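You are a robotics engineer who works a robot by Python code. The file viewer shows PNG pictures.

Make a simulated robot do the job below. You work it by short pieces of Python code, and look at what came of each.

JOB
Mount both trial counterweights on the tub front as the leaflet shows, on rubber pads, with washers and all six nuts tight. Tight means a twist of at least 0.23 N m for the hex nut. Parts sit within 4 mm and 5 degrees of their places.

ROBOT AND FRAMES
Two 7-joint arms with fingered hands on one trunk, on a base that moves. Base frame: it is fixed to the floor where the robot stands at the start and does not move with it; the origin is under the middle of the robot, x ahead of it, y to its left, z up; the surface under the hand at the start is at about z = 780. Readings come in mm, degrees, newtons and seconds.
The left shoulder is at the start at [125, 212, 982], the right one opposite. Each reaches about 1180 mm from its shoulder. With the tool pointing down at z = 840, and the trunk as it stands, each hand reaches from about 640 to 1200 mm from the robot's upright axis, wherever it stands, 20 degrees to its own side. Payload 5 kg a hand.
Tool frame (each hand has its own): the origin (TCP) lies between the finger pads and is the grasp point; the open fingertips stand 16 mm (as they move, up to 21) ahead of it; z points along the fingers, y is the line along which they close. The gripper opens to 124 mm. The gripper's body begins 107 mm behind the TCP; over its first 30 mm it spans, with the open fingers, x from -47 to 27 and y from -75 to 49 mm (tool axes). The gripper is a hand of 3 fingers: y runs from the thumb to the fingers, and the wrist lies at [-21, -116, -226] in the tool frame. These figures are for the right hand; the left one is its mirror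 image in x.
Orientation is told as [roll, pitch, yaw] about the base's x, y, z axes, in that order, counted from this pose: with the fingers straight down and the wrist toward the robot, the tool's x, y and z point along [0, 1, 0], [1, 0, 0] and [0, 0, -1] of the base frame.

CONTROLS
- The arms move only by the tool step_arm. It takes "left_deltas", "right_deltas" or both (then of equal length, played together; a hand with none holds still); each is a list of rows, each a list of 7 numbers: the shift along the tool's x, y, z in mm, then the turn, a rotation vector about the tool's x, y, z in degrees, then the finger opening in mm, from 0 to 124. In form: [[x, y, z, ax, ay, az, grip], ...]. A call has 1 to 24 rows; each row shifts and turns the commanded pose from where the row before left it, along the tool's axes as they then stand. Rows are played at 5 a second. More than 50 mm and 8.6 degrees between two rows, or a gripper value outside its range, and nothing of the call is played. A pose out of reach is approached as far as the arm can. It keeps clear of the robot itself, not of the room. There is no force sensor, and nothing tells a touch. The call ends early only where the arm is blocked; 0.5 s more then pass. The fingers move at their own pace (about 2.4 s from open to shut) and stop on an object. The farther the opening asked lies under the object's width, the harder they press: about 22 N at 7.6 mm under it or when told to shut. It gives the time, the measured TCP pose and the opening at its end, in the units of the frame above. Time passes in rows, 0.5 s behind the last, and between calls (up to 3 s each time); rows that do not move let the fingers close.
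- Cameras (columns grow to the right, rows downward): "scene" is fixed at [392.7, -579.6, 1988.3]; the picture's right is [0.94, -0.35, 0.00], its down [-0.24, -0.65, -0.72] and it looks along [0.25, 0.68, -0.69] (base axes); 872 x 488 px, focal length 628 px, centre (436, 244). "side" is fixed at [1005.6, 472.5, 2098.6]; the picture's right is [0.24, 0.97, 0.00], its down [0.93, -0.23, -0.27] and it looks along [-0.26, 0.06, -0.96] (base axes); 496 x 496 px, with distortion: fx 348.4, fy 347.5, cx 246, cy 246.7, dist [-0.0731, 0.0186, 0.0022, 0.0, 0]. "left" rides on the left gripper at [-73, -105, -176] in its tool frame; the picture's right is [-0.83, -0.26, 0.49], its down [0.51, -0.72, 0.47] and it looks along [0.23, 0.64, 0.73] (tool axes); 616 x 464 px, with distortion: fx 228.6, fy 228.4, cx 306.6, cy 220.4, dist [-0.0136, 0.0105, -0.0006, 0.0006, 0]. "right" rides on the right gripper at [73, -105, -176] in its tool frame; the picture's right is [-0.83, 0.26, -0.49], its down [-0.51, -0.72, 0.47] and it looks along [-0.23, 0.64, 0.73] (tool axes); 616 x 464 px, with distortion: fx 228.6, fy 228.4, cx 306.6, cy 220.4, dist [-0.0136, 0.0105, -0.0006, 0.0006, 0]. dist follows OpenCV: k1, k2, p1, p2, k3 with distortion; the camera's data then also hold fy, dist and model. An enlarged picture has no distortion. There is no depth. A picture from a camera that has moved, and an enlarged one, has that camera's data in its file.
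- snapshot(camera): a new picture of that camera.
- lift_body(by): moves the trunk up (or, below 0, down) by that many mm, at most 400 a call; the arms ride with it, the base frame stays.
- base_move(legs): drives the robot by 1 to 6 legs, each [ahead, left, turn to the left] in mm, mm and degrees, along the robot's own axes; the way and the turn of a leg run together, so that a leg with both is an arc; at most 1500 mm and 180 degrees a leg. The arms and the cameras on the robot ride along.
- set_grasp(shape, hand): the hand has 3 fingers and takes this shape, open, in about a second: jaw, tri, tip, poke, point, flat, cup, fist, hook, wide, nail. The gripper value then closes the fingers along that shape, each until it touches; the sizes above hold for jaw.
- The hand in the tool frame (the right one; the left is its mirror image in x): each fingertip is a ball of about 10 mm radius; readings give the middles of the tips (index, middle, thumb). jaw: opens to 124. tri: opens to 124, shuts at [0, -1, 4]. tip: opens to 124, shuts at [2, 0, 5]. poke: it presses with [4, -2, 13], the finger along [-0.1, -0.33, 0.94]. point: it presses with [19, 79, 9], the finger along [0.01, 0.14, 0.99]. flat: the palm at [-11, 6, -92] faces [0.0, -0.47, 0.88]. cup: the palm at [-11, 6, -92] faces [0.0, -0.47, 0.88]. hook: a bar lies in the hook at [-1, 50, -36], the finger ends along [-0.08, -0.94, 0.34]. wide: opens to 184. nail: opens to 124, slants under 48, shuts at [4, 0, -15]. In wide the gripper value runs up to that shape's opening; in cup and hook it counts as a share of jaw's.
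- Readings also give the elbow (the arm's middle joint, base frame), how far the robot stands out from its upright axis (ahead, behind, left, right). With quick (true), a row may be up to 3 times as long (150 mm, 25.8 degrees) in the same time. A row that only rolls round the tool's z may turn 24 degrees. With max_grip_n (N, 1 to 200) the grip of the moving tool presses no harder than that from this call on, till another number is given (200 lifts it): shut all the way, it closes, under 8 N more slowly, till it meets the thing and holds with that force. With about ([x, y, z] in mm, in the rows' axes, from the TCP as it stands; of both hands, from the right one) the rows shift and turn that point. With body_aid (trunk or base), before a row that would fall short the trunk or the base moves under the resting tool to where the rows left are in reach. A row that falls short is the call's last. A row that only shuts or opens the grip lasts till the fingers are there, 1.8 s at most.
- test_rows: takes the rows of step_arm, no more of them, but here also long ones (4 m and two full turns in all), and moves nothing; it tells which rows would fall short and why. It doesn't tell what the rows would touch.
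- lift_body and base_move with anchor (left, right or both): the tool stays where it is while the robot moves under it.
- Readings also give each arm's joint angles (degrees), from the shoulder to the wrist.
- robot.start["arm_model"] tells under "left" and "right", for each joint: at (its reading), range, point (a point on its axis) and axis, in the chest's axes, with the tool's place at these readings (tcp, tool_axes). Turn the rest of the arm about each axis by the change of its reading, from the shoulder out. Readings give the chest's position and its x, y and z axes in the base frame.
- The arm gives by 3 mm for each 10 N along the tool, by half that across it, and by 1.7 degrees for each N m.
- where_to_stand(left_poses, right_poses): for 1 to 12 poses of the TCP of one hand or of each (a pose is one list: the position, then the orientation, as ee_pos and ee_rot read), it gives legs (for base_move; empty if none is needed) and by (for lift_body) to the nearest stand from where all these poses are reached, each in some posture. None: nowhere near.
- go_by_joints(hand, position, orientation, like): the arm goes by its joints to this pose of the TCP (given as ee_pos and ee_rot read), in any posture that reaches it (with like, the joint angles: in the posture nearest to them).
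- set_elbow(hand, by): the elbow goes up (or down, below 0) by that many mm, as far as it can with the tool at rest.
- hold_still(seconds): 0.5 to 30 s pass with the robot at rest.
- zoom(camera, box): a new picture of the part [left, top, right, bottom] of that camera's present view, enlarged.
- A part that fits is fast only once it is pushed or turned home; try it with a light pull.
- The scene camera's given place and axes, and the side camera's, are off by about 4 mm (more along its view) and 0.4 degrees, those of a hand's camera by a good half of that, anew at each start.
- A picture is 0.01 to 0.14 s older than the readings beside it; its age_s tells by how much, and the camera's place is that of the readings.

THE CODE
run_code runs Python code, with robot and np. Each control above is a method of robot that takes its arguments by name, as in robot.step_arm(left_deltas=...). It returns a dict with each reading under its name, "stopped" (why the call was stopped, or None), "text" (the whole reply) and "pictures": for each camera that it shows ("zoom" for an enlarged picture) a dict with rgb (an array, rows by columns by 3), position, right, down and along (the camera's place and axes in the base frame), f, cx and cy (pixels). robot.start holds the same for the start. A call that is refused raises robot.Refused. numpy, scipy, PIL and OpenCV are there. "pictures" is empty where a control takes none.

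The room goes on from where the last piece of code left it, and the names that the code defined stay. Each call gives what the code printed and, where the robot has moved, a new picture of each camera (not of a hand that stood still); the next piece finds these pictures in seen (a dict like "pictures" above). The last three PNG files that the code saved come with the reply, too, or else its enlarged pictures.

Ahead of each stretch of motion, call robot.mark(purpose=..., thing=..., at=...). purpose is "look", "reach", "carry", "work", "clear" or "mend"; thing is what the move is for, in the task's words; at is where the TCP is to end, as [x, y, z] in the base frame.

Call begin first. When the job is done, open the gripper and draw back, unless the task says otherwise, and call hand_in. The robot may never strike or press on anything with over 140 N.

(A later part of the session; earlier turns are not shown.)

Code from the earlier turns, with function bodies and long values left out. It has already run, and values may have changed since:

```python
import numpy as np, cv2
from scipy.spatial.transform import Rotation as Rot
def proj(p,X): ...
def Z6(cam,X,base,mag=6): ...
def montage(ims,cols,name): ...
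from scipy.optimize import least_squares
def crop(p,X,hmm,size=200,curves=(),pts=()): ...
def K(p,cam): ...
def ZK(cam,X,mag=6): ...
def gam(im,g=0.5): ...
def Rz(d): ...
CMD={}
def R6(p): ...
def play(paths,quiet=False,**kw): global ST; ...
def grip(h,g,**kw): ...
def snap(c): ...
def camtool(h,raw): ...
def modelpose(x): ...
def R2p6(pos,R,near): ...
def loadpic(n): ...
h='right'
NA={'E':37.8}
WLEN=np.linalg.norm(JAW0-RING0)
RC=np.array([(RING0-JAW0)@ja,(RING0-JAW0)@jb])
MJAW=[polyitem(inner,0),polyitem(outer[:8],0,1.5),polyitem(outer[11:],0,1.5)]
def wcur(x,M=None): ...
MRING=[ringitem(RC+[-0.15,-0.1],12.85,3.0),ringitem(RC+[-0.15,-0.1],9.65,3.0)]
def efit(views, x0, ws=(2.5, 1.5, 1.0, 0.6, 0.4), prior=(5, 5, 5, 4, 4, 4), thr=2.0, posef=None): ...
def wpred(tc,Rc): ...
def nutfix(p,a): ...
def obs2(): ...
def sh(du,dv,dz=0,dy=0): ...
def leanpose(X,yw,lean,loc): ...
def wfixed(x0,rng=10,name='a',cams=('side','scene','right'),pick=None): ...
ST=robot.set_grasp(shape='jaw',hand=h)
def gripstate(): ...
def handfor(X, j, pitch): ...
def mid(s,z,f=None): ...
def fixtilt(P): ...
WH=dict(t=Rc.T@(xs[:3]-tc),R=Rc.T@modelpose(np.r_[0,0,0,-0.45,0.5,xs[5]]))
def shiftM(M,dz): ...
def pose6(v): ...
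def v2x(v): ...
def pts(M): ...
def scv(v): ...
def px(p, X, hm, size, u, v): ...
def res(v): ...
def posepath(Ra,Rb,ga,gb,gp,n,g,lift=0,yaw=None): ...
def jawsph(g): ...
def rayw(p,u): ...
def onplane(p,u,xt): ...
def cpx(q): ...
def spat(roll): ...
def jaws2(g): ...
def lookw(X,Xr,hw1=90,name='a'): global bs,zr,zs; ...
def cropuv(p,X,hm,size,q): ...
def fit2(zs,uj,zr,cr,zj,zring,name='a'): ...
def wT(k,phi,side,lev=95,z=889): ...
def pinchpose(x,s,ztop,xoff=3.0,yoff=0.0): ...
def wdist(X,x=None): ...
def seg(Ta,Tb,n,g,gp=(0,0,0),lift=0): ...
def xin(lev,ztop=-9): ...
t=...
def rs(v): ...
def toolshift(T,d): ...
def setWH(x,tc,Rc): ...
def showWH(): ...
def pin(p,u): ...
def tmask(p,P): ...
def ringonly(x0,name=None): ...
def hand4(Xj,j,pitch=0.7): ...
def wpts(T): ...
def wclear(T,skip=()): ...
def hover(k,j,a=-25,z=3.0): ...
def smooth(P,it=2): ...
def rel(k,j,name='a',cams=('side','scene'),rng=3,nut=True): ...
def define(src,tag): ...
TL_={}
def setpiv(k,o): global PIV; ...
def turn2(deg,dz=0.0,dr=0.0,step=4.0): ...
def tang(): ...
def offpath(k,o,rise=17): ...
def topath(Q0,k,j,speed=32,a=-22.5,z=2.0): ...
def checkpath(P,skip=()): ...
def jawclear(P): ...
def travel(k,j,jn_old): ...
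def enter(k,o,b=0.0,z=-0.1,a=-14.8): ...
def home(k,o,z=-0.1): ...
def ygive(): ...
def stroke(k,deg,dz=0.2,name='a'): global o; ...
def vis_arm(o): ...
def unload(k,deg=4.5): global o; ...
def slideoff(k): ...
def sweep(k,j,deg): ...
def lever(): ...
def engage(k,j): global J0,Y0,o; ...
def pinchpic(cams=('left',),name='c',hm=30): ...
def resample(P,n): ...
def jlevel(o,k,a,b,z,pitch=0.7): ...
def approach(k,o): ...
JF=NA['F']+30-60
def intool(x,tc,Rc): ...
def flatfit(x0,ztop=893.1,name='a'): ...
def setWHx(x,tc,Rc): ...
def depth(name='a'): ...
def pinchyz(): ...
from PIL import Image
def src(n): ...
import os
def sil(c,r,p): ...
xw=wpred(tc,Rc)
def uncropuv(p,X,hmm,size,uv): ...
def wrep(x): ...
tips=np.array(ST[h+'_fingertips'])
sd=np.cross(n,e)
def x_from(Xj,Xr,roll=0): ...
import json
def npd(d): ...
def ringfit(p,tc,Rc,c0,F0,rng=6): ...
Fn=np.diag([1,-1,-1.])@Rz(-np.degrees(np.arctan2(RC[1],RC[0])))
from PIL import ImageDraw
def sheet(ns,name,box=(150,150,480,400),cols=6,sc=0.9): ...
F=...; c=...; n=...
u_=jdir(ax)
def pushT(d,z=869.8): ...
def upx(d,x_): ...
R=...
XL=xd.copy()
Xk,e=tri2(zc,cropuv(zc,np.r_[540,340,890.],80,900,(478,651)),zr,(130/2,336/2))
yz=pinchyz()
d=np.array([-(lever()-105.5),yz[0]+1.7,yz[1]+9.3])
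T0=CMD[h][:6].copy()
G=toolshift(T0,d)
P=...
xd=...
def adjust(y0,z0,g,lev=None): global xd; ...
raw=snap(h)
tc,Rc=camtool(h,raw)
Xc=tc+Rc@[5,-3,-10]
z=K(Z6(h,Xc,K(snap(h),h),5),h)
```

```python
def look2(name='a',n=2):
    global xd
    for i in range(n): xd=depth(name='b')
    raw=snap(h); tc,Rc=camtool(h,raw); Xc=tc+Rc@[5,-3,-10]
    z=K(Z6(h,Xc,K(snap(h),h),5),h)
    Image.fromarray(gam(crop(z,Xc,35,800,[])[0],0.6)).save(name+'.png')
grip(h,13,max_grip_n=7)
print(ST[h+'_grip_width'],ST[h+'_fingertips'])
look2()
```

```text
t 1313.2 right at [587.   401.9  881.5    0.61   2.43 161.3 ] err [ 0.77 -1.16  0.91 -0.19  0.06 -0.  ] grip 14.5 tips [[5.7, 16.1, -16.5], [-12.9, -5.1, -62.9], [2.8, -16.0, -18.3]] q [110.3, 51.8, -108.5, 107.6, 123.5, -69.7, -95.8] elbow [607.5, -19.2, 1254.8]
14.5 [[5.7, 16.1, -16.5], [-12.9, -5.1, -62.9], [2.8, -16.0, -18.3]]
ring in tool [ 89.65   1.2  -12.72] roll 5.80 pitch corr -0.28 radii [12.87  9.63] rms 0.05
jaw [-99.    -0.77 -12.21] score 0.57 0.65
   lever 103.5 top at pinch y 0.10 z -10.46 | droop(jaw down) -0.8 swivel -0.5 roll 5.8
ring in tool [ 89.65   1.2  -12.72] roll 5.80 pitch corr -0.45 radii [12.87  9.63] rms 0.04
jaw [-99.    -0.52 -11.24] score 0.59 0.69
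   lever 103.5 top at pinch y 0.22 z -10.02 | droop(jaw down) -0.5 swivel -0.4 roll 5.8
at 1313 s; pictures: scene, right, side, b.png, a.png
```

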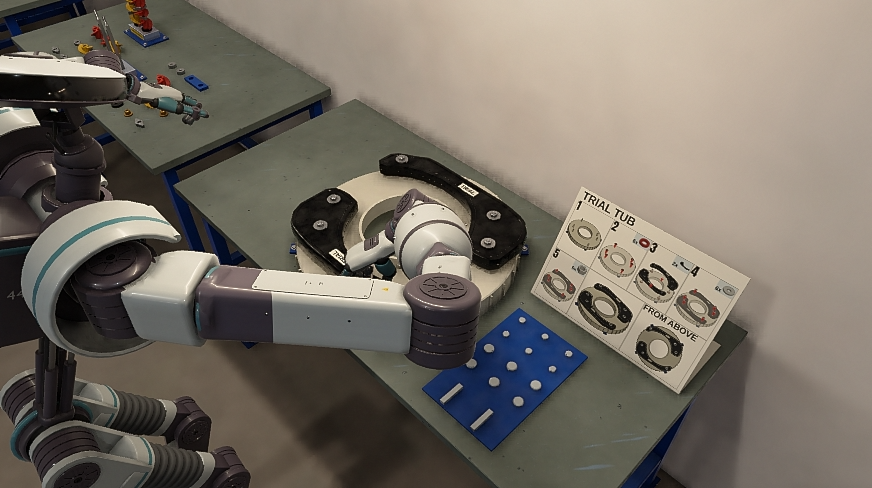

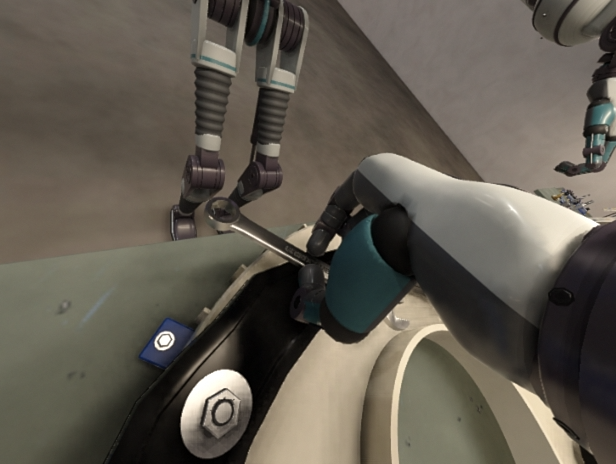

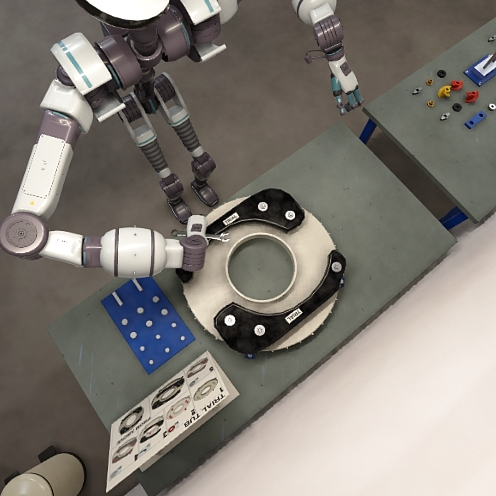

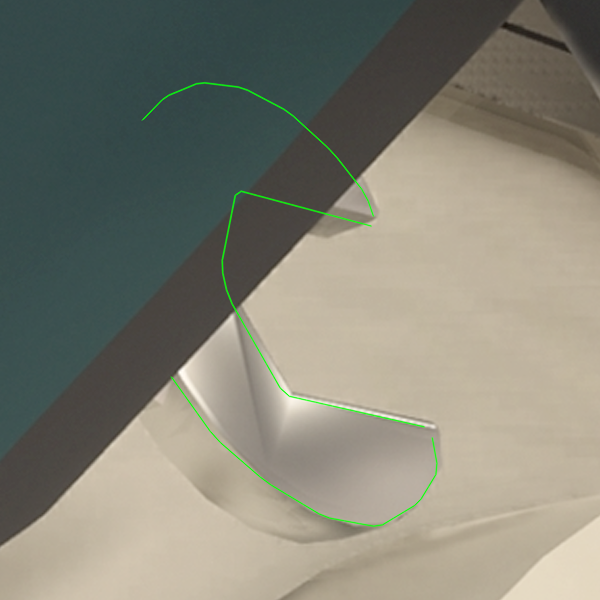

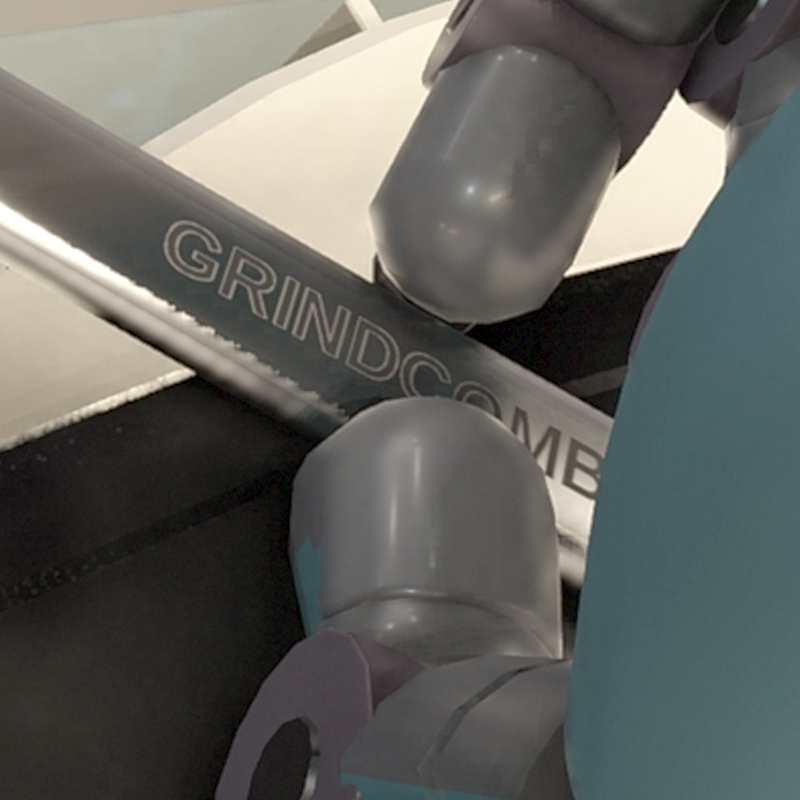

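```python
grip(h,10,max_grip_n=9)
print(ST[h+'_grip_width'],ST[h+'_fingertips'])
look2()
```

```text
t 1313.9 right at [587.3  401.5  881.7    0.83   2.15 161.3 ] err [ 1.07 -1.56  1.11  0.03 -0.22 -0.01] grip 8.2 tips [[6.2, 13.4, -16.1], [-13.3, -4.0, -70.3], [2.7, -13.2, -17.2]] q [110.3, 52.0, -108.5, 107.8, 123.5, -69.6, -95.9] elbow [605.5, -19.4, 1251.8]
8.2 [[6.2, 13.4, -16.1], [-13.3, -4.0, -70.3], [2.7, -13.2, -17.2]]
ring in tool [86.58  1.21 -7.61] roll -10.05 pitch corr -8.48 radii [13.13  9.37] rms 0.08
jaw [-101.93   -6.62   -7.5 ] score 0.35 0.17
   lever 106.5 top at pinch y -1.84 z -5.50 | droop(jaw down) -0.9 swivel -2.5 roll -10.0
ring in tool [86.36 -1.43 -7.48] roll -8.55 pitch corr 7.39 radii [13.07  9.43] rms 0.09
jaw [-102.17   -5.82  -13.2 ] score 0.43 0.53
   lever 106.8 top at pinch y -3.03 z -7.89 | droop(jaw down) -2.6 swivel -1.5 roll -8.5
at 1314 s; pictures: scene, right, side, b.png, a.png
```

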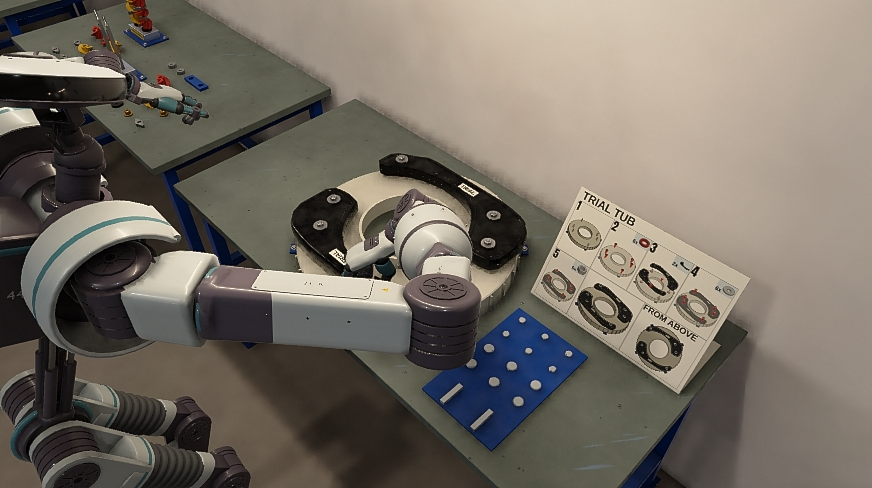

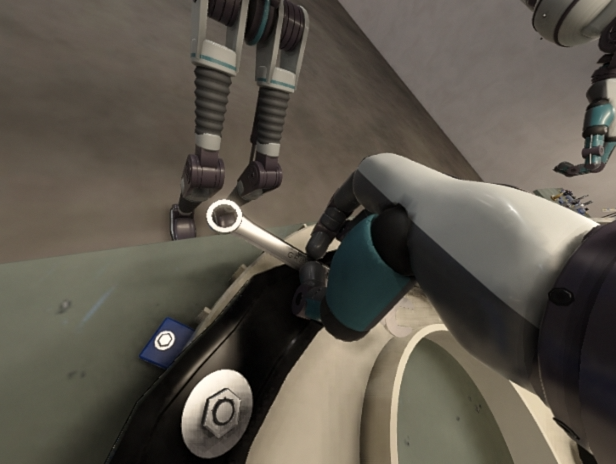

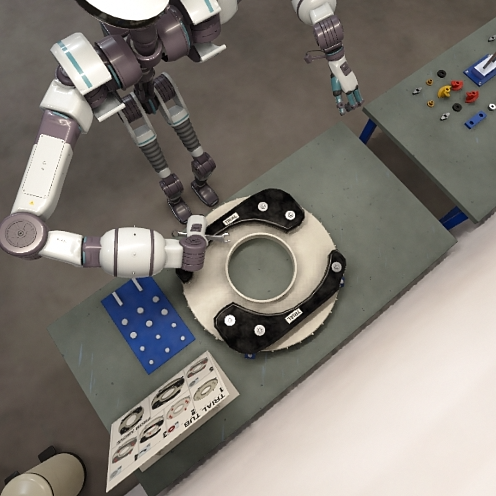

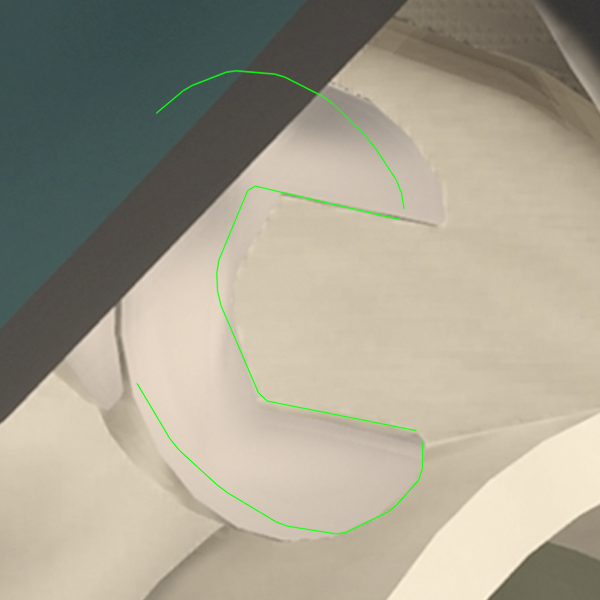

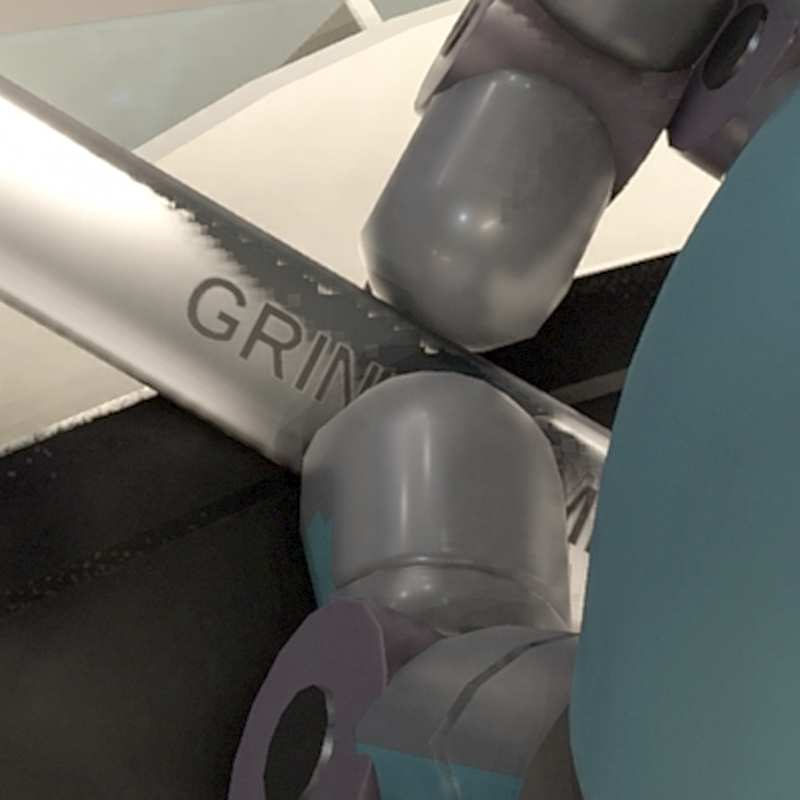

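```python
raw=snap(h); tc,Rc=camtool(h,raw)
Xrg=tc+Rc@[88,0,-10]; pr_=K(Z6(h,Xrg,K(raw,h),5),h); Xjw=tc+Rc@[-103,-3,-10]; pj_=K(Z6(h,Xjw,K(snap(h),h),5),h); pj_['cam']=h
res_=[]
for roll in (-15,-22,-30):
    F0=Rot.from_rotvec([np.radians(roll),0,0]).as_matrix()@Fn
    if np.sign(F0[1,2])!=np.sign(roll): F0=Rot.from_rotvec([-np.radians(roll),0,0]).as_matrix()@Fn
    c,F,rms,s=ringfit(pr_,tc,Rc,np.array([88,-1,-10.]),F0); res_.append((rms,c,F)); print(c.round(2),'roll %.1f droop %.1f'%(np.degrees(np.arcsin(F[1,2])),np.degrees(np.arcsin(-F[2,0]))),rms,s)
rms,c,F=min(res_,key=lambda r:r[0])
WH['R']=F@Rz(-np.degrees(np.arctan2(RC[1],RC[0]))); WH['t']=c-WH['R']@np.r_[RC,3]
for i in range(3): xd=depth(name='b')
tips=np.array(ST[h+'_fingertips']); t,R=WH['t'],WH['R']; e=R@np.r_[RC,0]/WLEN; n=R[:,2]; sd=np.cross(n,e); sd*=np.sign(sd[1])
for nm,tp in (('index',tips[0]),('thumb',tips[2])):
    r=tp-t; print(nm,'along %.1f lateral %.1f above top %.1f'%(r@e,r@sd,r@n+0.4))
xw=wpred(tc,Rc); wrep(xw)
```

```text
Traceback (most recent call last):
  File "code490", line 7, in <module>
    c,F,rms,s=ringfit(pr_,tc,Rc,np.array([88,-1,-10.]),F0); res_.append((rms,c,F)); print(c.round(2),'roll %.1f droop %.1f'%(np.degrees(np.arcsin(F[1,2])),np.degrees(np.arcsin(-F[2,0]))),rms,s)
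              ~~~~~~~^^^^^^^^^^^^^^^^^^^^^^^^^^^^^^^^^^^^^
  File "code472", line 20, in ringfit
    v=least_squares(rs,v,loss='cauchy').x
      ~~~~~~~~~~~~~^^^^^^^^^^^^^^^^^^^^
  File "code472", line 18, in rs
    Xp=p['position']+d*(((v[:3]-p['position'])@nn)/(d@nn))[:,None]; out.append((np.linalg.norm(Xp-v[:3],axis=1)-v[i])/0.1)
                                                    ~^~~
ValueError: matmul: Input operand 1 has a mismatch in its core dimension 0, with gufunc signature (n?,k),(k,m?)->(n?,m?) (size 3 is different from 0)
at 1314 s; pictures: 4837_zoom.png, 4839_zoom.png
```

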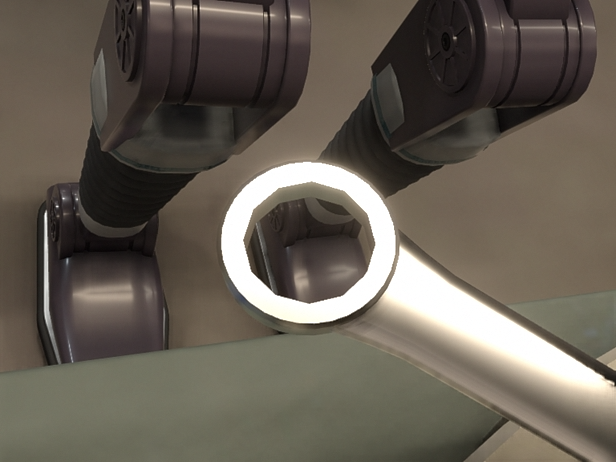

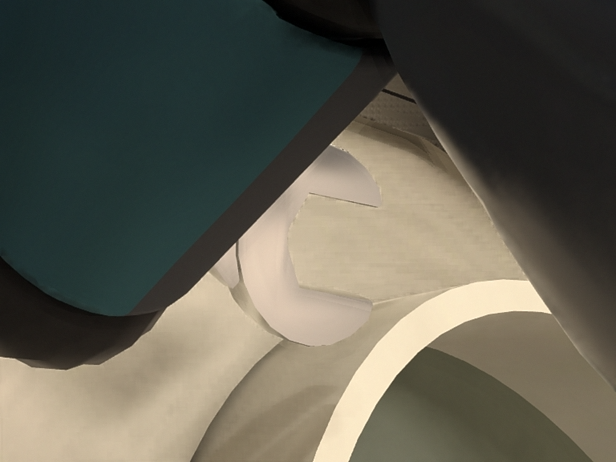

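```python
zsj=ZK('side',Xjw,6)
best=[]
Xr0=pr_['position']+rayw(pr_,(308,243))*np.linalg.norm(tc+Rc@[88,0,-10]-pr_['position']); rj=rayw(pj_,(332,250))
f=least_squares(lambda f:np.linalg.norm(pj_['position']+f[0]*rj-Xr0)-WLEN,[265.]).x[0]; Xj0=pj_['position']+f*rj
for roll in (-30,-24,-18,-12,12,18,24,30):
    x0=x_from(Xj0,Xr0,roll)
    x,fr,info=efit([(pj_,MJAW,0.25,tmask),(pr_,MRING,0.25,None),(zsj,MJAW,0.4,None)],x0,ws=(2.5,2.0,1.5,1,0.7,0.5),prior=(3,3,3,8,8,3)); best.append((fr,x)); print(roll,round(fr,2),x.round(1))
x=max(best,key=lambda b:b[0])[1]; setWH(x,tc,Rc); showWH(); wrep(x)
Xr=x[:3]+modelpose(x)@np.r_[RC,3]
montage([gam(crop(zsj,x[:3],30,550,wcur(x))[0],0.7),gam(crop(pj_,x[:3],30,550,wcur(x))[0],0.7),gam(crop(pr_,Xr,25,550,wcur(x))[0],0.7)],3,'a')
def tiprel():
    tips=np.array(ST[h+'_fingertips']); t,R=WH['t'],WH['R']; e=R@np.r_[RC,0]/WLEN; n=R[:,2]; sd=np.cross(n,e); sd*=np.sign(sd[1])
    for nm,tp in (('index',tips[0]),('thumb',tips[2])):
        r=tp-t; print(nm,'along %.1f lateral %.1f above top %.1f'%(r@e,r@sd,r@n+0.4))
tiprel()
```

```text
-30 0.44 [625.6 497.2 895.2  -6.  -17.9  85.3]
-24 0.41 [625.7 497.3 895.1  -5.5 -16.6  85.2]
-18 0.6 [625.3 497.4 898.7   2.8   1.7  84.7]
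-12 0.58 [625.4 497.4 899.1   3.3   2.4  84.7]
12 0.77 [624.9 497.4 896.4   9.   22.9  84.6]
18 0.77 [624.9 497.4 896.4   9.   22.9  84.6]
24 0.77 [624.9 497.4 896.5   9.   23.   84.6]
30 0.77 [624.9 497.4 896.5   9.1  23.   84.6]
   lever 106.9 top at pinch y -4.86 z -12.88 | droop(jaw down) -0.8 swivel -1.0 roll -22.2
roll -24.6 pitch 0.8 axis 70.2
70 [892.  889.5 887. ] [ 7.   2.9 -1.1] top in tool [ 16.2  -4.7 -12.7]
76 [892.1 889.6 887.1] [ 2.9 -1.1 -5.2] top in tool [ 10.2  -4.8 -12.8]
82 [892.2 889.7 887.2] [-1.1 -5.1 -9.2] top in tool [  4.2  -4.9 -12.9]
88 [892.3 889.8 887.3] [ -5.1  -9.2 -13.2] top in tool [ -1.8  -5.  -13. ]
94 [892.4 889.9 887.4] [ -9.1 -13.2 -17.3] top in tool [ -7.8  -5.1 -13. ]
100 [892.5 890.  887.5] [-13.2 -17.2 -21.3] top in tool [-13.8  -5.2 -13.1]
106 [892.5 890.  887.5] [-17.2 -21.3 -25.3] top in tool [-19.8  -5.3 -13.2]
112 [892.6 890.1 887.6] [-21.2 -25.3 -22.6] top in tool [-25.8  -5.4 -13.3]
118 [892.7 890.2 887.7] [-23.9 -20.8 -17.7] top in tool [-31.8  -5.5 -13.4]
124 [892.8 890.3 887.8] [-19.  -15.9 -12.8] top in tool [-37.8  -5.6 -13.5]
index along 108.9 lateral 18.1 above top -3.9
thumb along 104.9 lateral -6.1 above top 7.1
at 1314 s; pictures: a.png
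```

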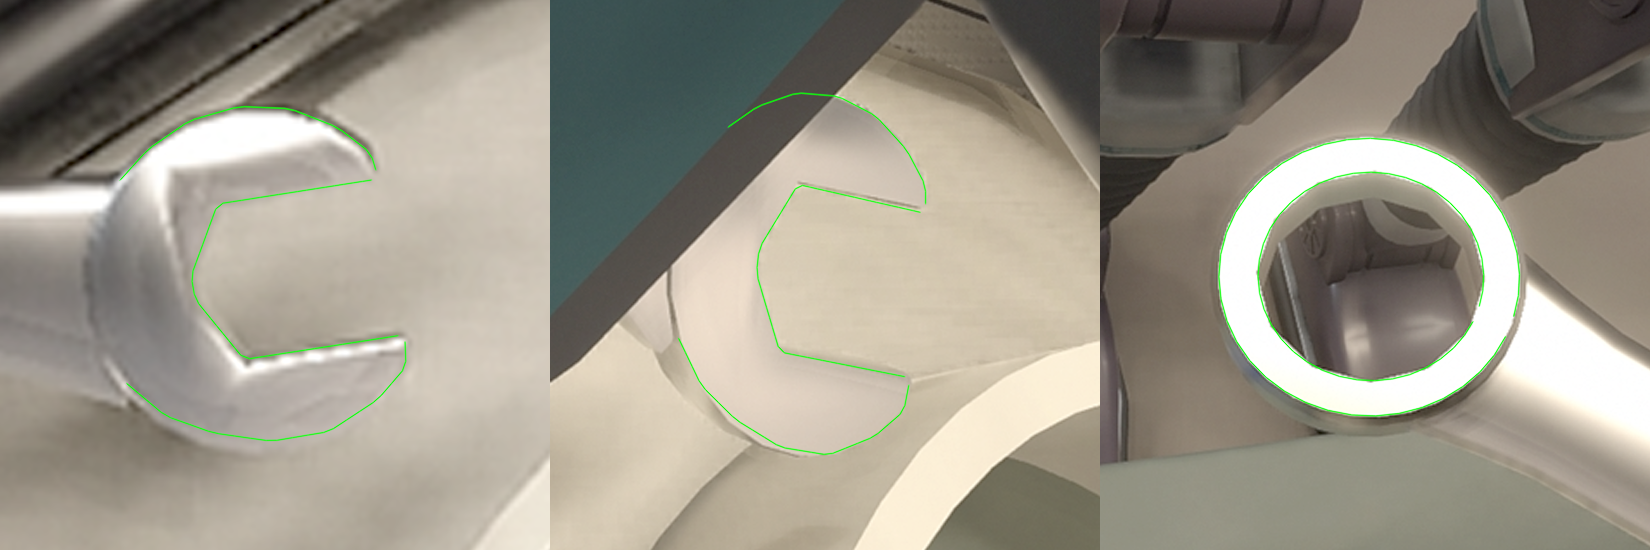

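```python
fs=sorted([f for f in os.listdir('pics') if f.endswith('.json')],key=lambda f:int(f.split('_')[0]))
lastraw=None; rowsP=[]
for f in fs:
    n=int(f.split('_')[0])
    if n<3600: continue
    d=npd(json.load(open('pics/'+f)))
    if f.endswith('right.json'): lastraw=d; continue
    if not f.endswith('zoom.json') or lastraw is None or np.linalg.norm(d['position']-lastraw['position'])>3: continue
    tc_,Rc_=camtool(h,lastraw); u=proj(d,tc_+Rc_@[5,-3,-10])[0]
    if 100<u[0]<516 and 80<u[1]<384 and d['f']>500: rowsP.append((n,tc_,Rc_,d['f']))
print([(r[0],int(r[3])) for r in rowsP])
```

```text
[(3607, 785), (3625, 1065), (3631, 1039), (3686, 1094), (3767, 699), (3810, 1221), (3840, 1236), (3853, 1220), (3884, 1083), (3904, 906), (3935, 582), (3938, 1404), (3957, 1402), (3967, 1402), (4073, 1402), (4255, 1361), (4304, 1361), (4415, 1361), (4447, 1361), (4461, 1361), (4530, 1361), (4536, 609), (4540, 1130), (4542, 1130), (4581, 678), (4597, 1133), (4612, 1133), (4616, 1361), (4631, 1133), (4639, 565), (4656, 1358), (4673, 1133), (4697, 1359), (4705, 1359), (4767, 1133), (4804, 1133), (4819, 1133), (4834, 1133)]
at 1314 s; pictures: none, as the robot has not moved
```

```python
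ims=[]
for n in (3631,3957,3967,4073,4255,4304,4447,4597,4612,4804,4819,4834):
    r=[q for q in rowsP if q[0]==n][0]; p=K(npd(loadpic(n)),h); Xc=r[1]+r[2]@[5,-3,-12]
    im=Image.fromarray(gam(crop(p,Xc,30,450,[])[0],0.55)); dr=ImageDraw.Draw(im); dr.text((3,3),str(n),fill=(255,255,0))
    for k in range(1,6): dr.line([(k*75,0),(k*75,450)],fill=(0,160,0)); dr.line([(0,k*75),(450,k*75)],fill=(0,160,0))
    ims.append(np.array(im))
montage(ims,4,'a')
```

```text
at 1314 s; pictures: a.png
```

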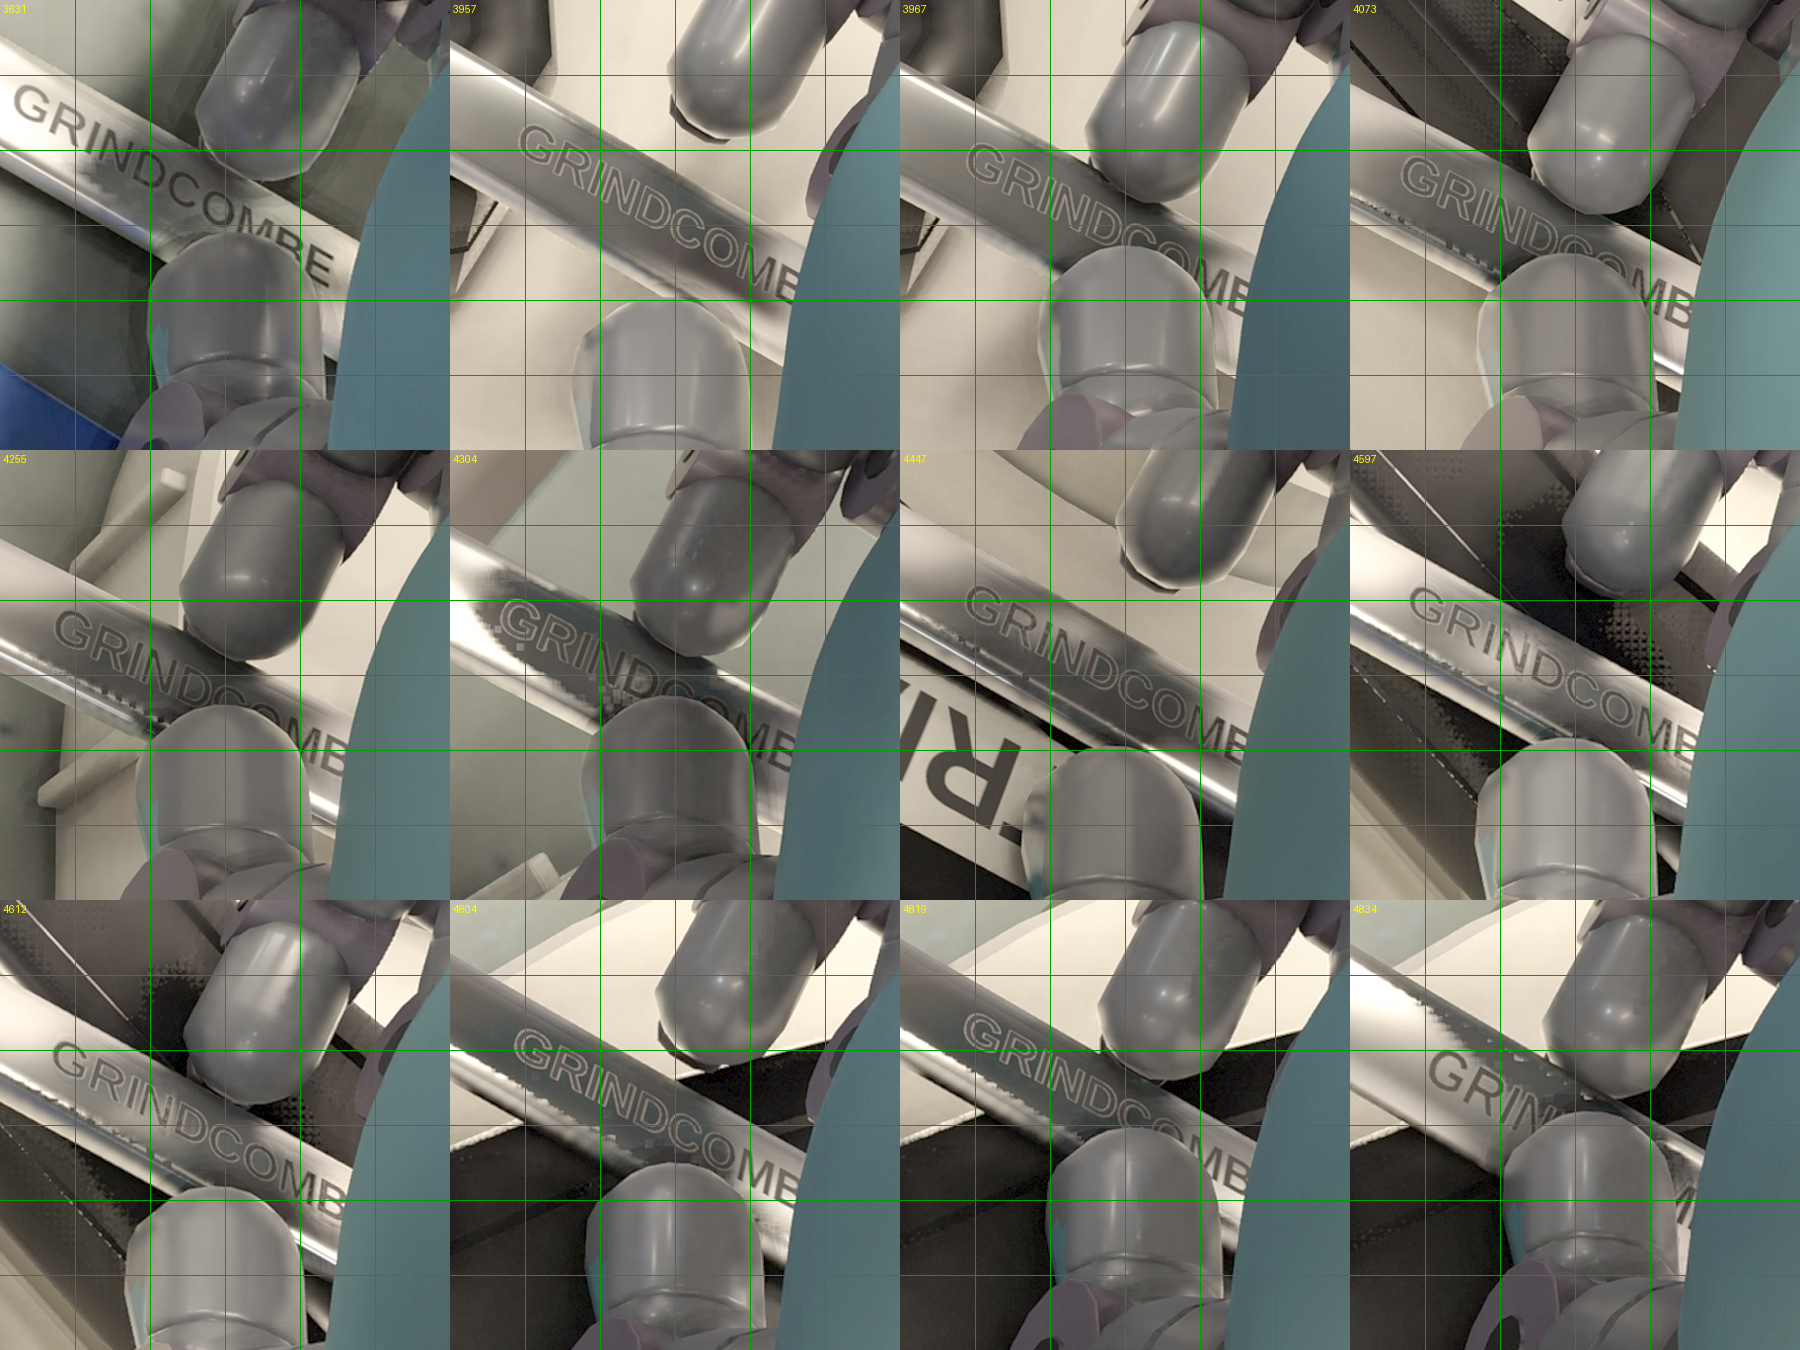

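```python
robot.mark(purpose='mend',thing='wrench',at=[float(v) for v in CMD[h][:3].round(0)])
grip(h,24,max_grip_n=7)
print(ST[h+'_grip_width'],ST[h+'_fingertips'])
raw=snap(h); tc,Rc=camtool(h,raw); x0=XL.copy(); x0[:3]+=np.r_[2*u_[:2],-1]
x,tc,Rc=wfixed(x0,rng=7,cams=('side','right'),name='c'); 
setWH(x0,tc,Rc); look2(n=3)
```

```text
t 1314.9 right at [587.9  402.6  881.7    0.87   2.24 161.2 ] err [ 1.67 -0.46  1.11  0.07 -0.13 -0.11] grip 23.5 tips [[4.9, 21.5, -14.0], [-12.7, -4.0, -57.7], [3.2, -22.8, -16.9]] q [110.4, 51.9, -108.5, 107.7, 123.5, -69.7, -95.8] elbow [607.6, -19.5, 1252.5]
23.5 [[4.9, 21.5, -14.0], [-12.7, -4.0, -57.7], [3.2, -22.8, -16.9]]
   side jaw 0.74 [-3.8  7.3  1.4]
   side ring 0.7 [ 1.9  5.9 -1.5]
   right jaw 0.52 [-1.8  3.4  4.7]
   right ring 0.77 [ 1.8  6.8 -0.3]
wrench [617.98 507.81 894.71   1.31  -0.7   87.14] ring [562.71 327.43 892.91] fit 0.75 in tool jaw [-110.3    5.2  -12. ] ring [ 78.3  -0.7 -10.2]
ring in tool [ 81.72  -6.08 -16.31] roll 4.04 pitch corr 0.05 radii [12.83  9.67] rms 0.14
jaw [-106.86   -6.39  -10.6 ] score 0.35 0.23
   lever 111.4 top at pinch y -6.36 z -11.81 | droop(jaw down) 0.8 swivel -0.0 roll 4.0
ring in tool [ 78.23  -2.19 -12.27] roll 4.45 pitch corr 0.59 radii [12.87  9.63] rms 0.05
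jaw [-110.34    3.53  -10.64] score 0.64 0.54
   lever 114.9 top at pinch y -0.13 z -9.41 | droop(jaw down) -0.4 swivel 1.8 roll 4.5
ring in tool [ 78.21  -2.13 -12.18] roll 4.43 pitch corr -0.38 radii [12.87  9.63] rms 0.05
jaw [-110.37    3.34  -10.75] score 0.70 0.66
   lever 114.9 top at pinch y -0.16 z -9.40 | droop(jaw down) -0.5 swivel 1.7 roll 4.4
at 1315 s; pictures: scene, right, side, c.png, b.png, a.png
```

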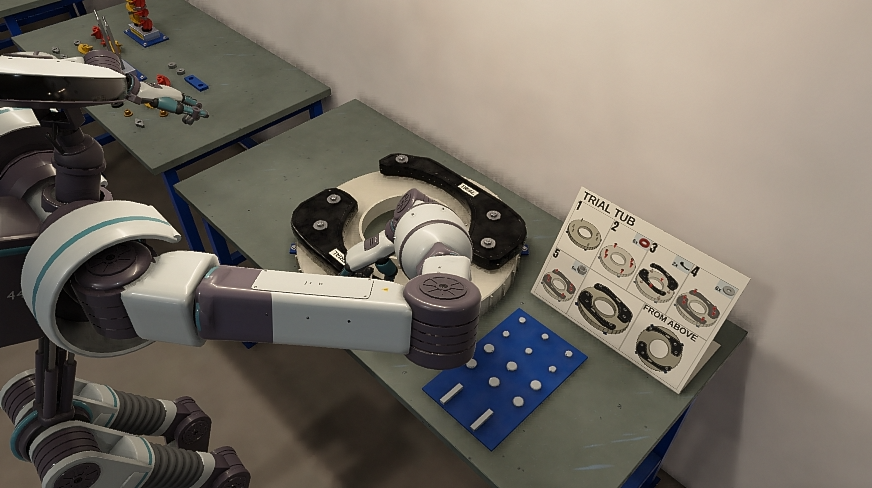

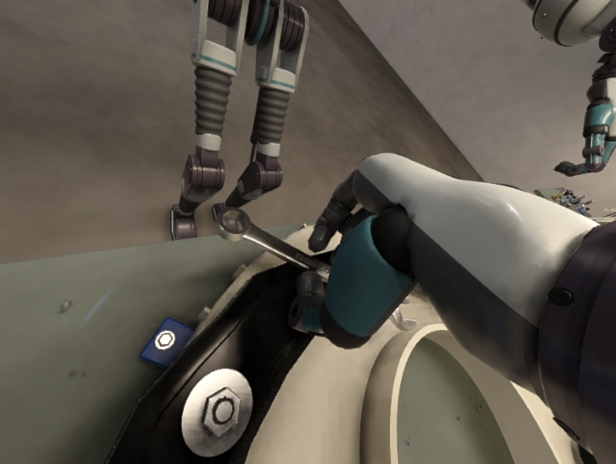

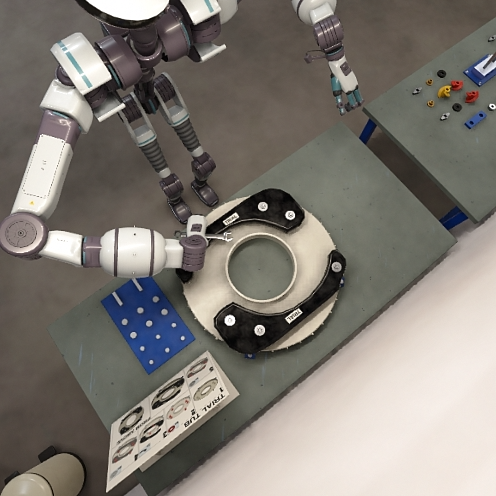

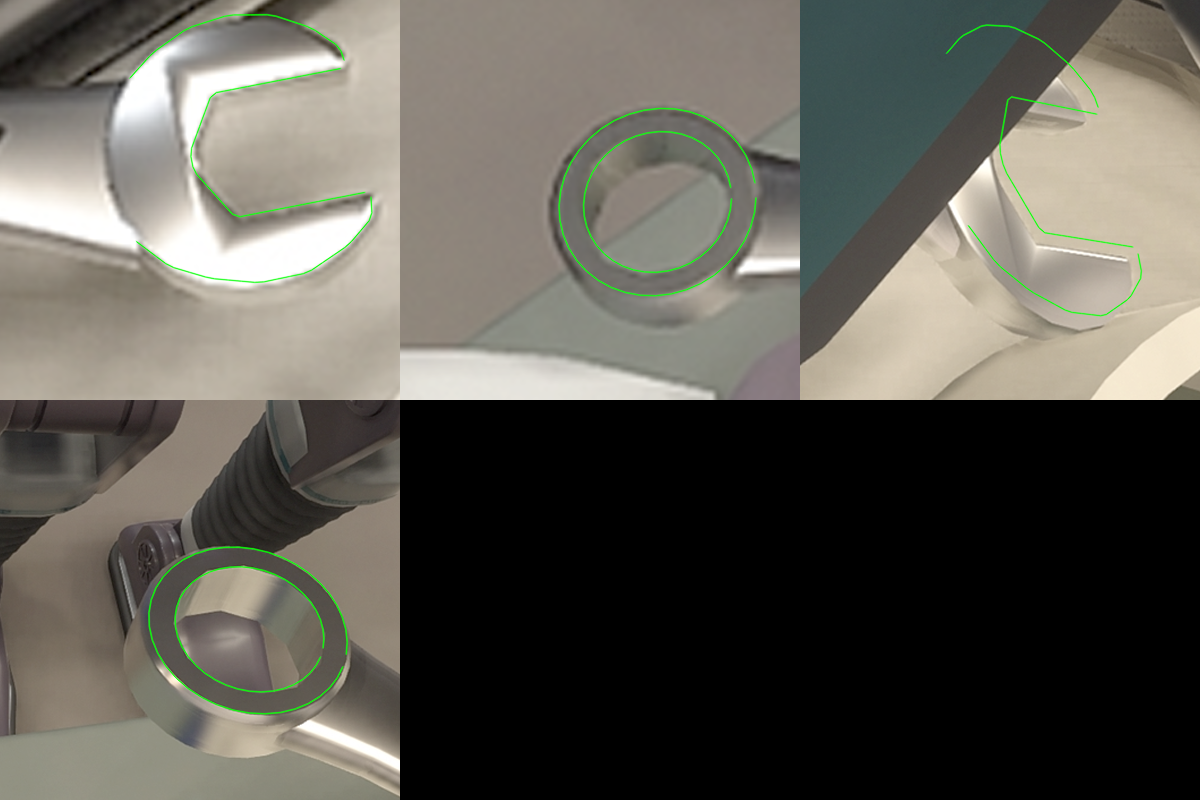

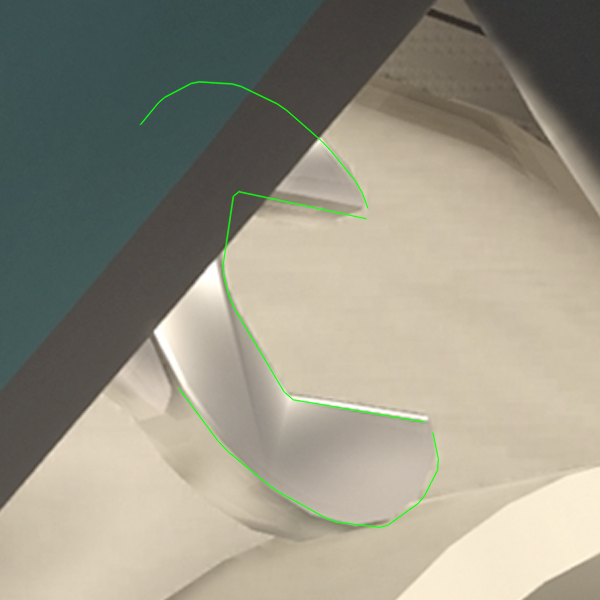

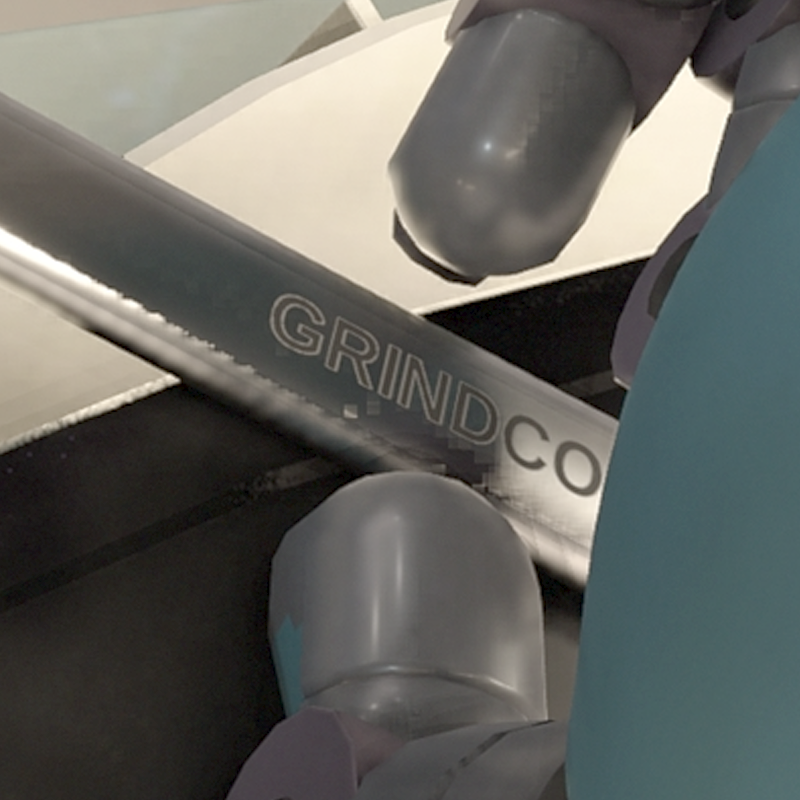

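```python
XL=xd.copy(); raw=snap(h); tc,Rc=camtool(h,raw)
t,R=WH['t'],WH['R']; e=R@np.r_[RC,0]/WLEN; gp=t+e*102.3-0.4*R[:,2]   # handle top at the new pinch, present tool frame
dpsi=np.degrees(np.arcsin(-e[1]))+0.2
Rrel=Rot.from_rotvec([0,0,-np.radians(dpsi)]).as_matrix()            # tool z points down, so minus is a left turn
trel=gp-Rrel@np.array([4.5,-0.3,-9.8]); print(dpsi,trel.round(2),(Rrel.T@e).round(3))
T0=CMD[h][:6].copy(); G=R2p6(T0[:3]+R6(T0)@trel,R6(T0)@Rrel,T0[5]); print(T0.round(1),G.round(1))
robot.mark(purpose='reach',thing='wrench',at=[float(v) for v in G[:3].round(0)])
play({h:seg(T0,G,4,20,gp=(4,-2,-9),lift=0.7)})
WH.update(t=Rrel.T@(t-trel),R=Rrel.T@R); look2(n=3)
```

```text
1.9312341071740726 [-12.61   0.67   0.29] [1.   0.   0.01]
[586.2 403.1 880.6   0.8   2.4 161.3] [589.6 415.2 880.3   0.8   2.4 163.2]
t 1316.2 right at [590.2  413.7  882.3    0.78   2.27 163.4 ] err [ 0.58 -1.53  1.97 -0.02 -0.1   0.16] grip 20.1 tips [[4.8, 19.6, -14.8], [-12.4, -3.7, -57.0], [3.2, -21.2, -17.4]] q [109.9, 50.0, -107.8, 106.1, 123.8, -71.0, -97.1] elbow [612.4, -4.4, 1250.6]
ring in tool [ 90.17   0.85 -12.47] roll 4.66 pitch corr -0.68 radii [12.87  9.63] rms 0.05
jaw [-98.48  -0.73 -10.68] score 0.53 0.70
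   lever 103.0 top at pinch y -0.04 z -9.63 | droop(jaw down) -0.4 swivel -0.4 roll 4.7
ring in tool [ 90.19   0.83 -12.49] roll 4.69 pitch corr -0.56 radii [12.87  9.63] rms 0.05
jaw [-98.46  -0.89 -10.82] score 0.53 0.67
   lever 103.0 top at pinch y -0.12 z -9.70 | droop(jaw down) -0.4 swivel -0.4 roll 4.7
ring in tool [ 90.19   0.81 -12.52] roll 4.71 pitch corr -0.54 radii [12.87  9.63] rms 0.05
jaw [-98.46  -0.68 -10.33] score 0.53 0.63
   lever 103.0 top at pinch y -0.04 z -9.50 | droop(jaw down) -0.2 swivel -0.4 roll 4.7
at 1316 s; pictures: scene, right, side, b.png, a.png
```

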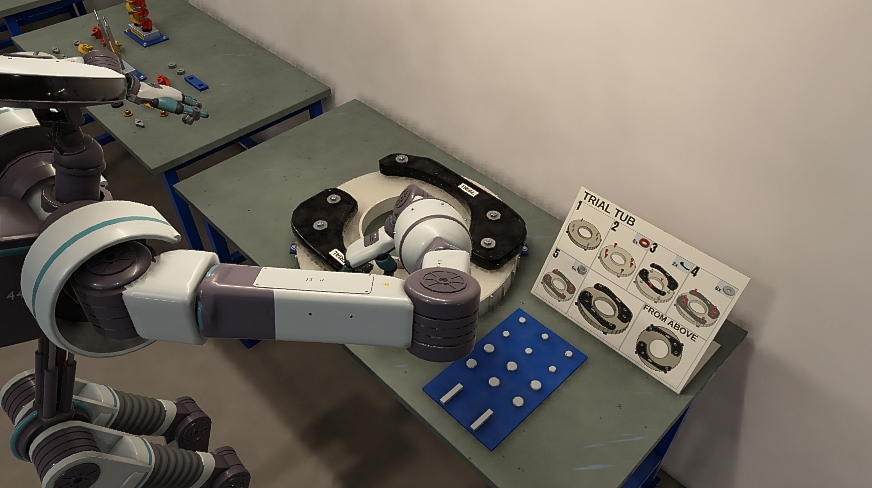

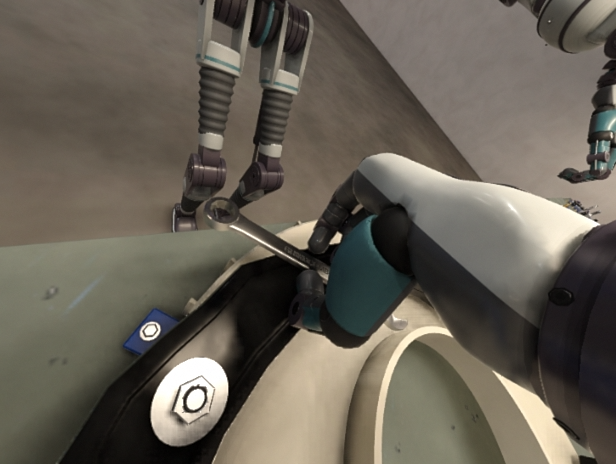

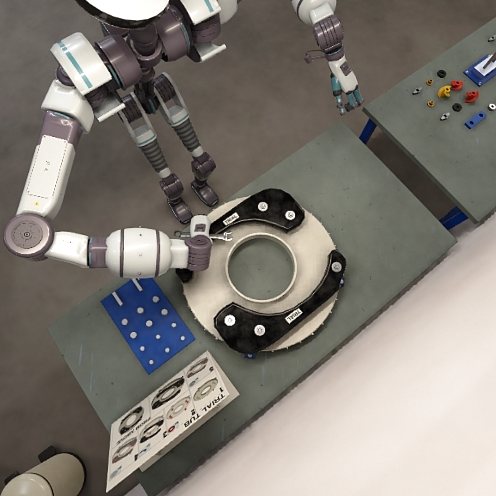

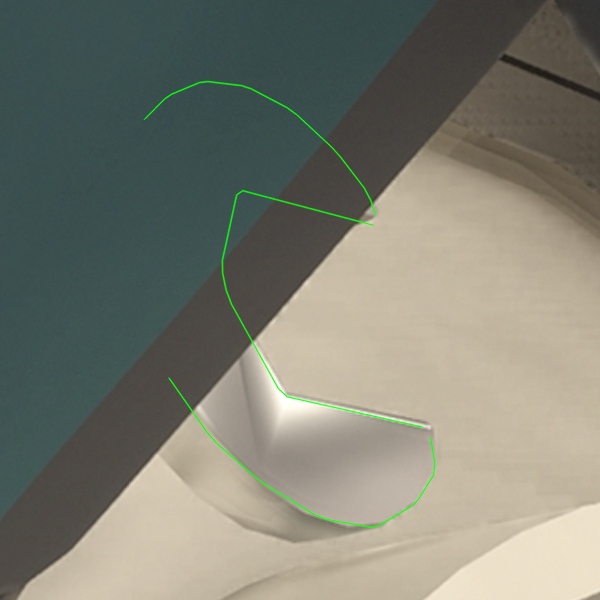

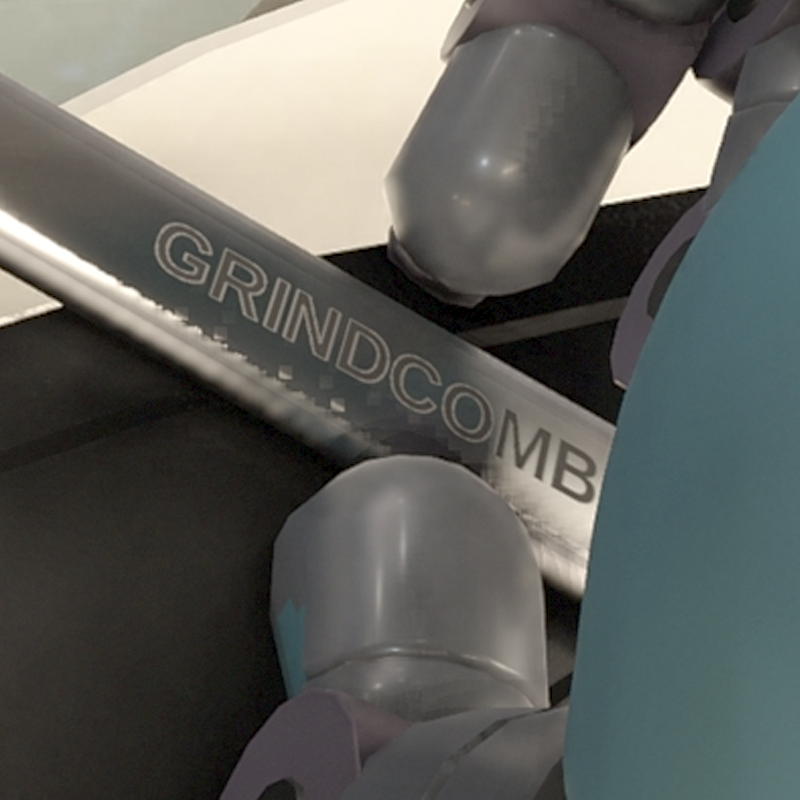

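```python
if '_play0' not in globals(): _play0=play
GFIX=None
def play(paths,quiet=False,**kw):
    if GFIX is not None and h in paths:
        P=np.array(paths[h],float).copy(); P[:,6]=GFIX; paths=dict(paths); paths[h]=P
    return _play0(paths,quiet=quiet,**kw)
print(TL_,NA,JF)
grip(h,13,max_grip_n=7); GFIX=13
print(ST[h+'_grip_width'],ST[h+'_fingertips'],CMD[h])
look2(); tiprel()
```

```text
{'D': {'turn': 71.7, 'give': -1.4900000000000002, 'arm': -3.692787626683758}, 'C': {'turn': np.float64(90.55656114422817), 'pinch': 0.888697497429463, 'arm': 0.11767189332687245, 'armread': 2.2638214621480035, 'back': np.float64(0.697418208726063)}, 'B': {'turn': np.float64(93.3016990854226), 'pinch': 0.8892514047113491, 'arm': 1.8282387603990307, 'armread': 1.930658890790143, 'back': np.float64(-0.24219734207690635)}, 'A': {'turn': np.float64(94.21229317199786), 'pinch': 0.5788489095389044, 'arm': 2.4100109979382154, 'armread': 0.8684807385560593, 'back': np.float64(1.4948272678712584)}} {'E': 38.2, 'F': 25.4, 'A': np.float64(49.964016193788055), 'B': np.float64(19.698300914577402), 'D': np.float64(49.853091512462086), 'C': np.float64(45.91140478519745)} -4.600000000000001
t 1317.1 right at [589.5  415.   880.2    0.74   2.49 163.4 ] err [-0.12 -0.23 -0.13 -0.06  0.12  0.16] grip 15.5 tips [[5.9, 16.0, -16.1], [-12.7, -5.4, -62.6], [3.0, -15.1, -18.4]] q [109.8, 49.9, -107.8, 106.1, 123.8, -71.0, -97.1] elbow [612.7, -7.6, 1246.5]
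15.5 [[5.9, 16.0, -16.1], [-12.7, -5.4, -62.6], [3.0, -15.1, -18.4]] [589.62 415.23 880.33   0.8    2.37 163.24  13.  ]
ring in tool [ 90.89   1.9  -13.33] roll 5.03 pitch corr -0.08 radii [12.87  9.63] rms 0.04
jaw [-97.76  -0.48 -12.25] score 0.57 0.78
   lever 102.3 top at pinch y 0.64 z -10.82 | droop(jaw down) -0.6 swivel -0.6 roll 5.0
ring in tool [ 90.88   1.9  -13.33] roll 5.03 pitch corr -0.27 radii [12.88  9.62] rms 0.04
jaw [-97.77  -0.33 -12.08] score 0.58 0.74
   lever 102.3 top at pinch y 0.70 z -10.74 | droop(jaw down) -0.5 swivel -0.6 roll 5.0
index along 103.8 lateral 14.8 above top 6.7
thumb along 100.6 lateral -16.4 above top 6.2
at 1317 s; pictures: scene, right, side, b.png, a.png
```

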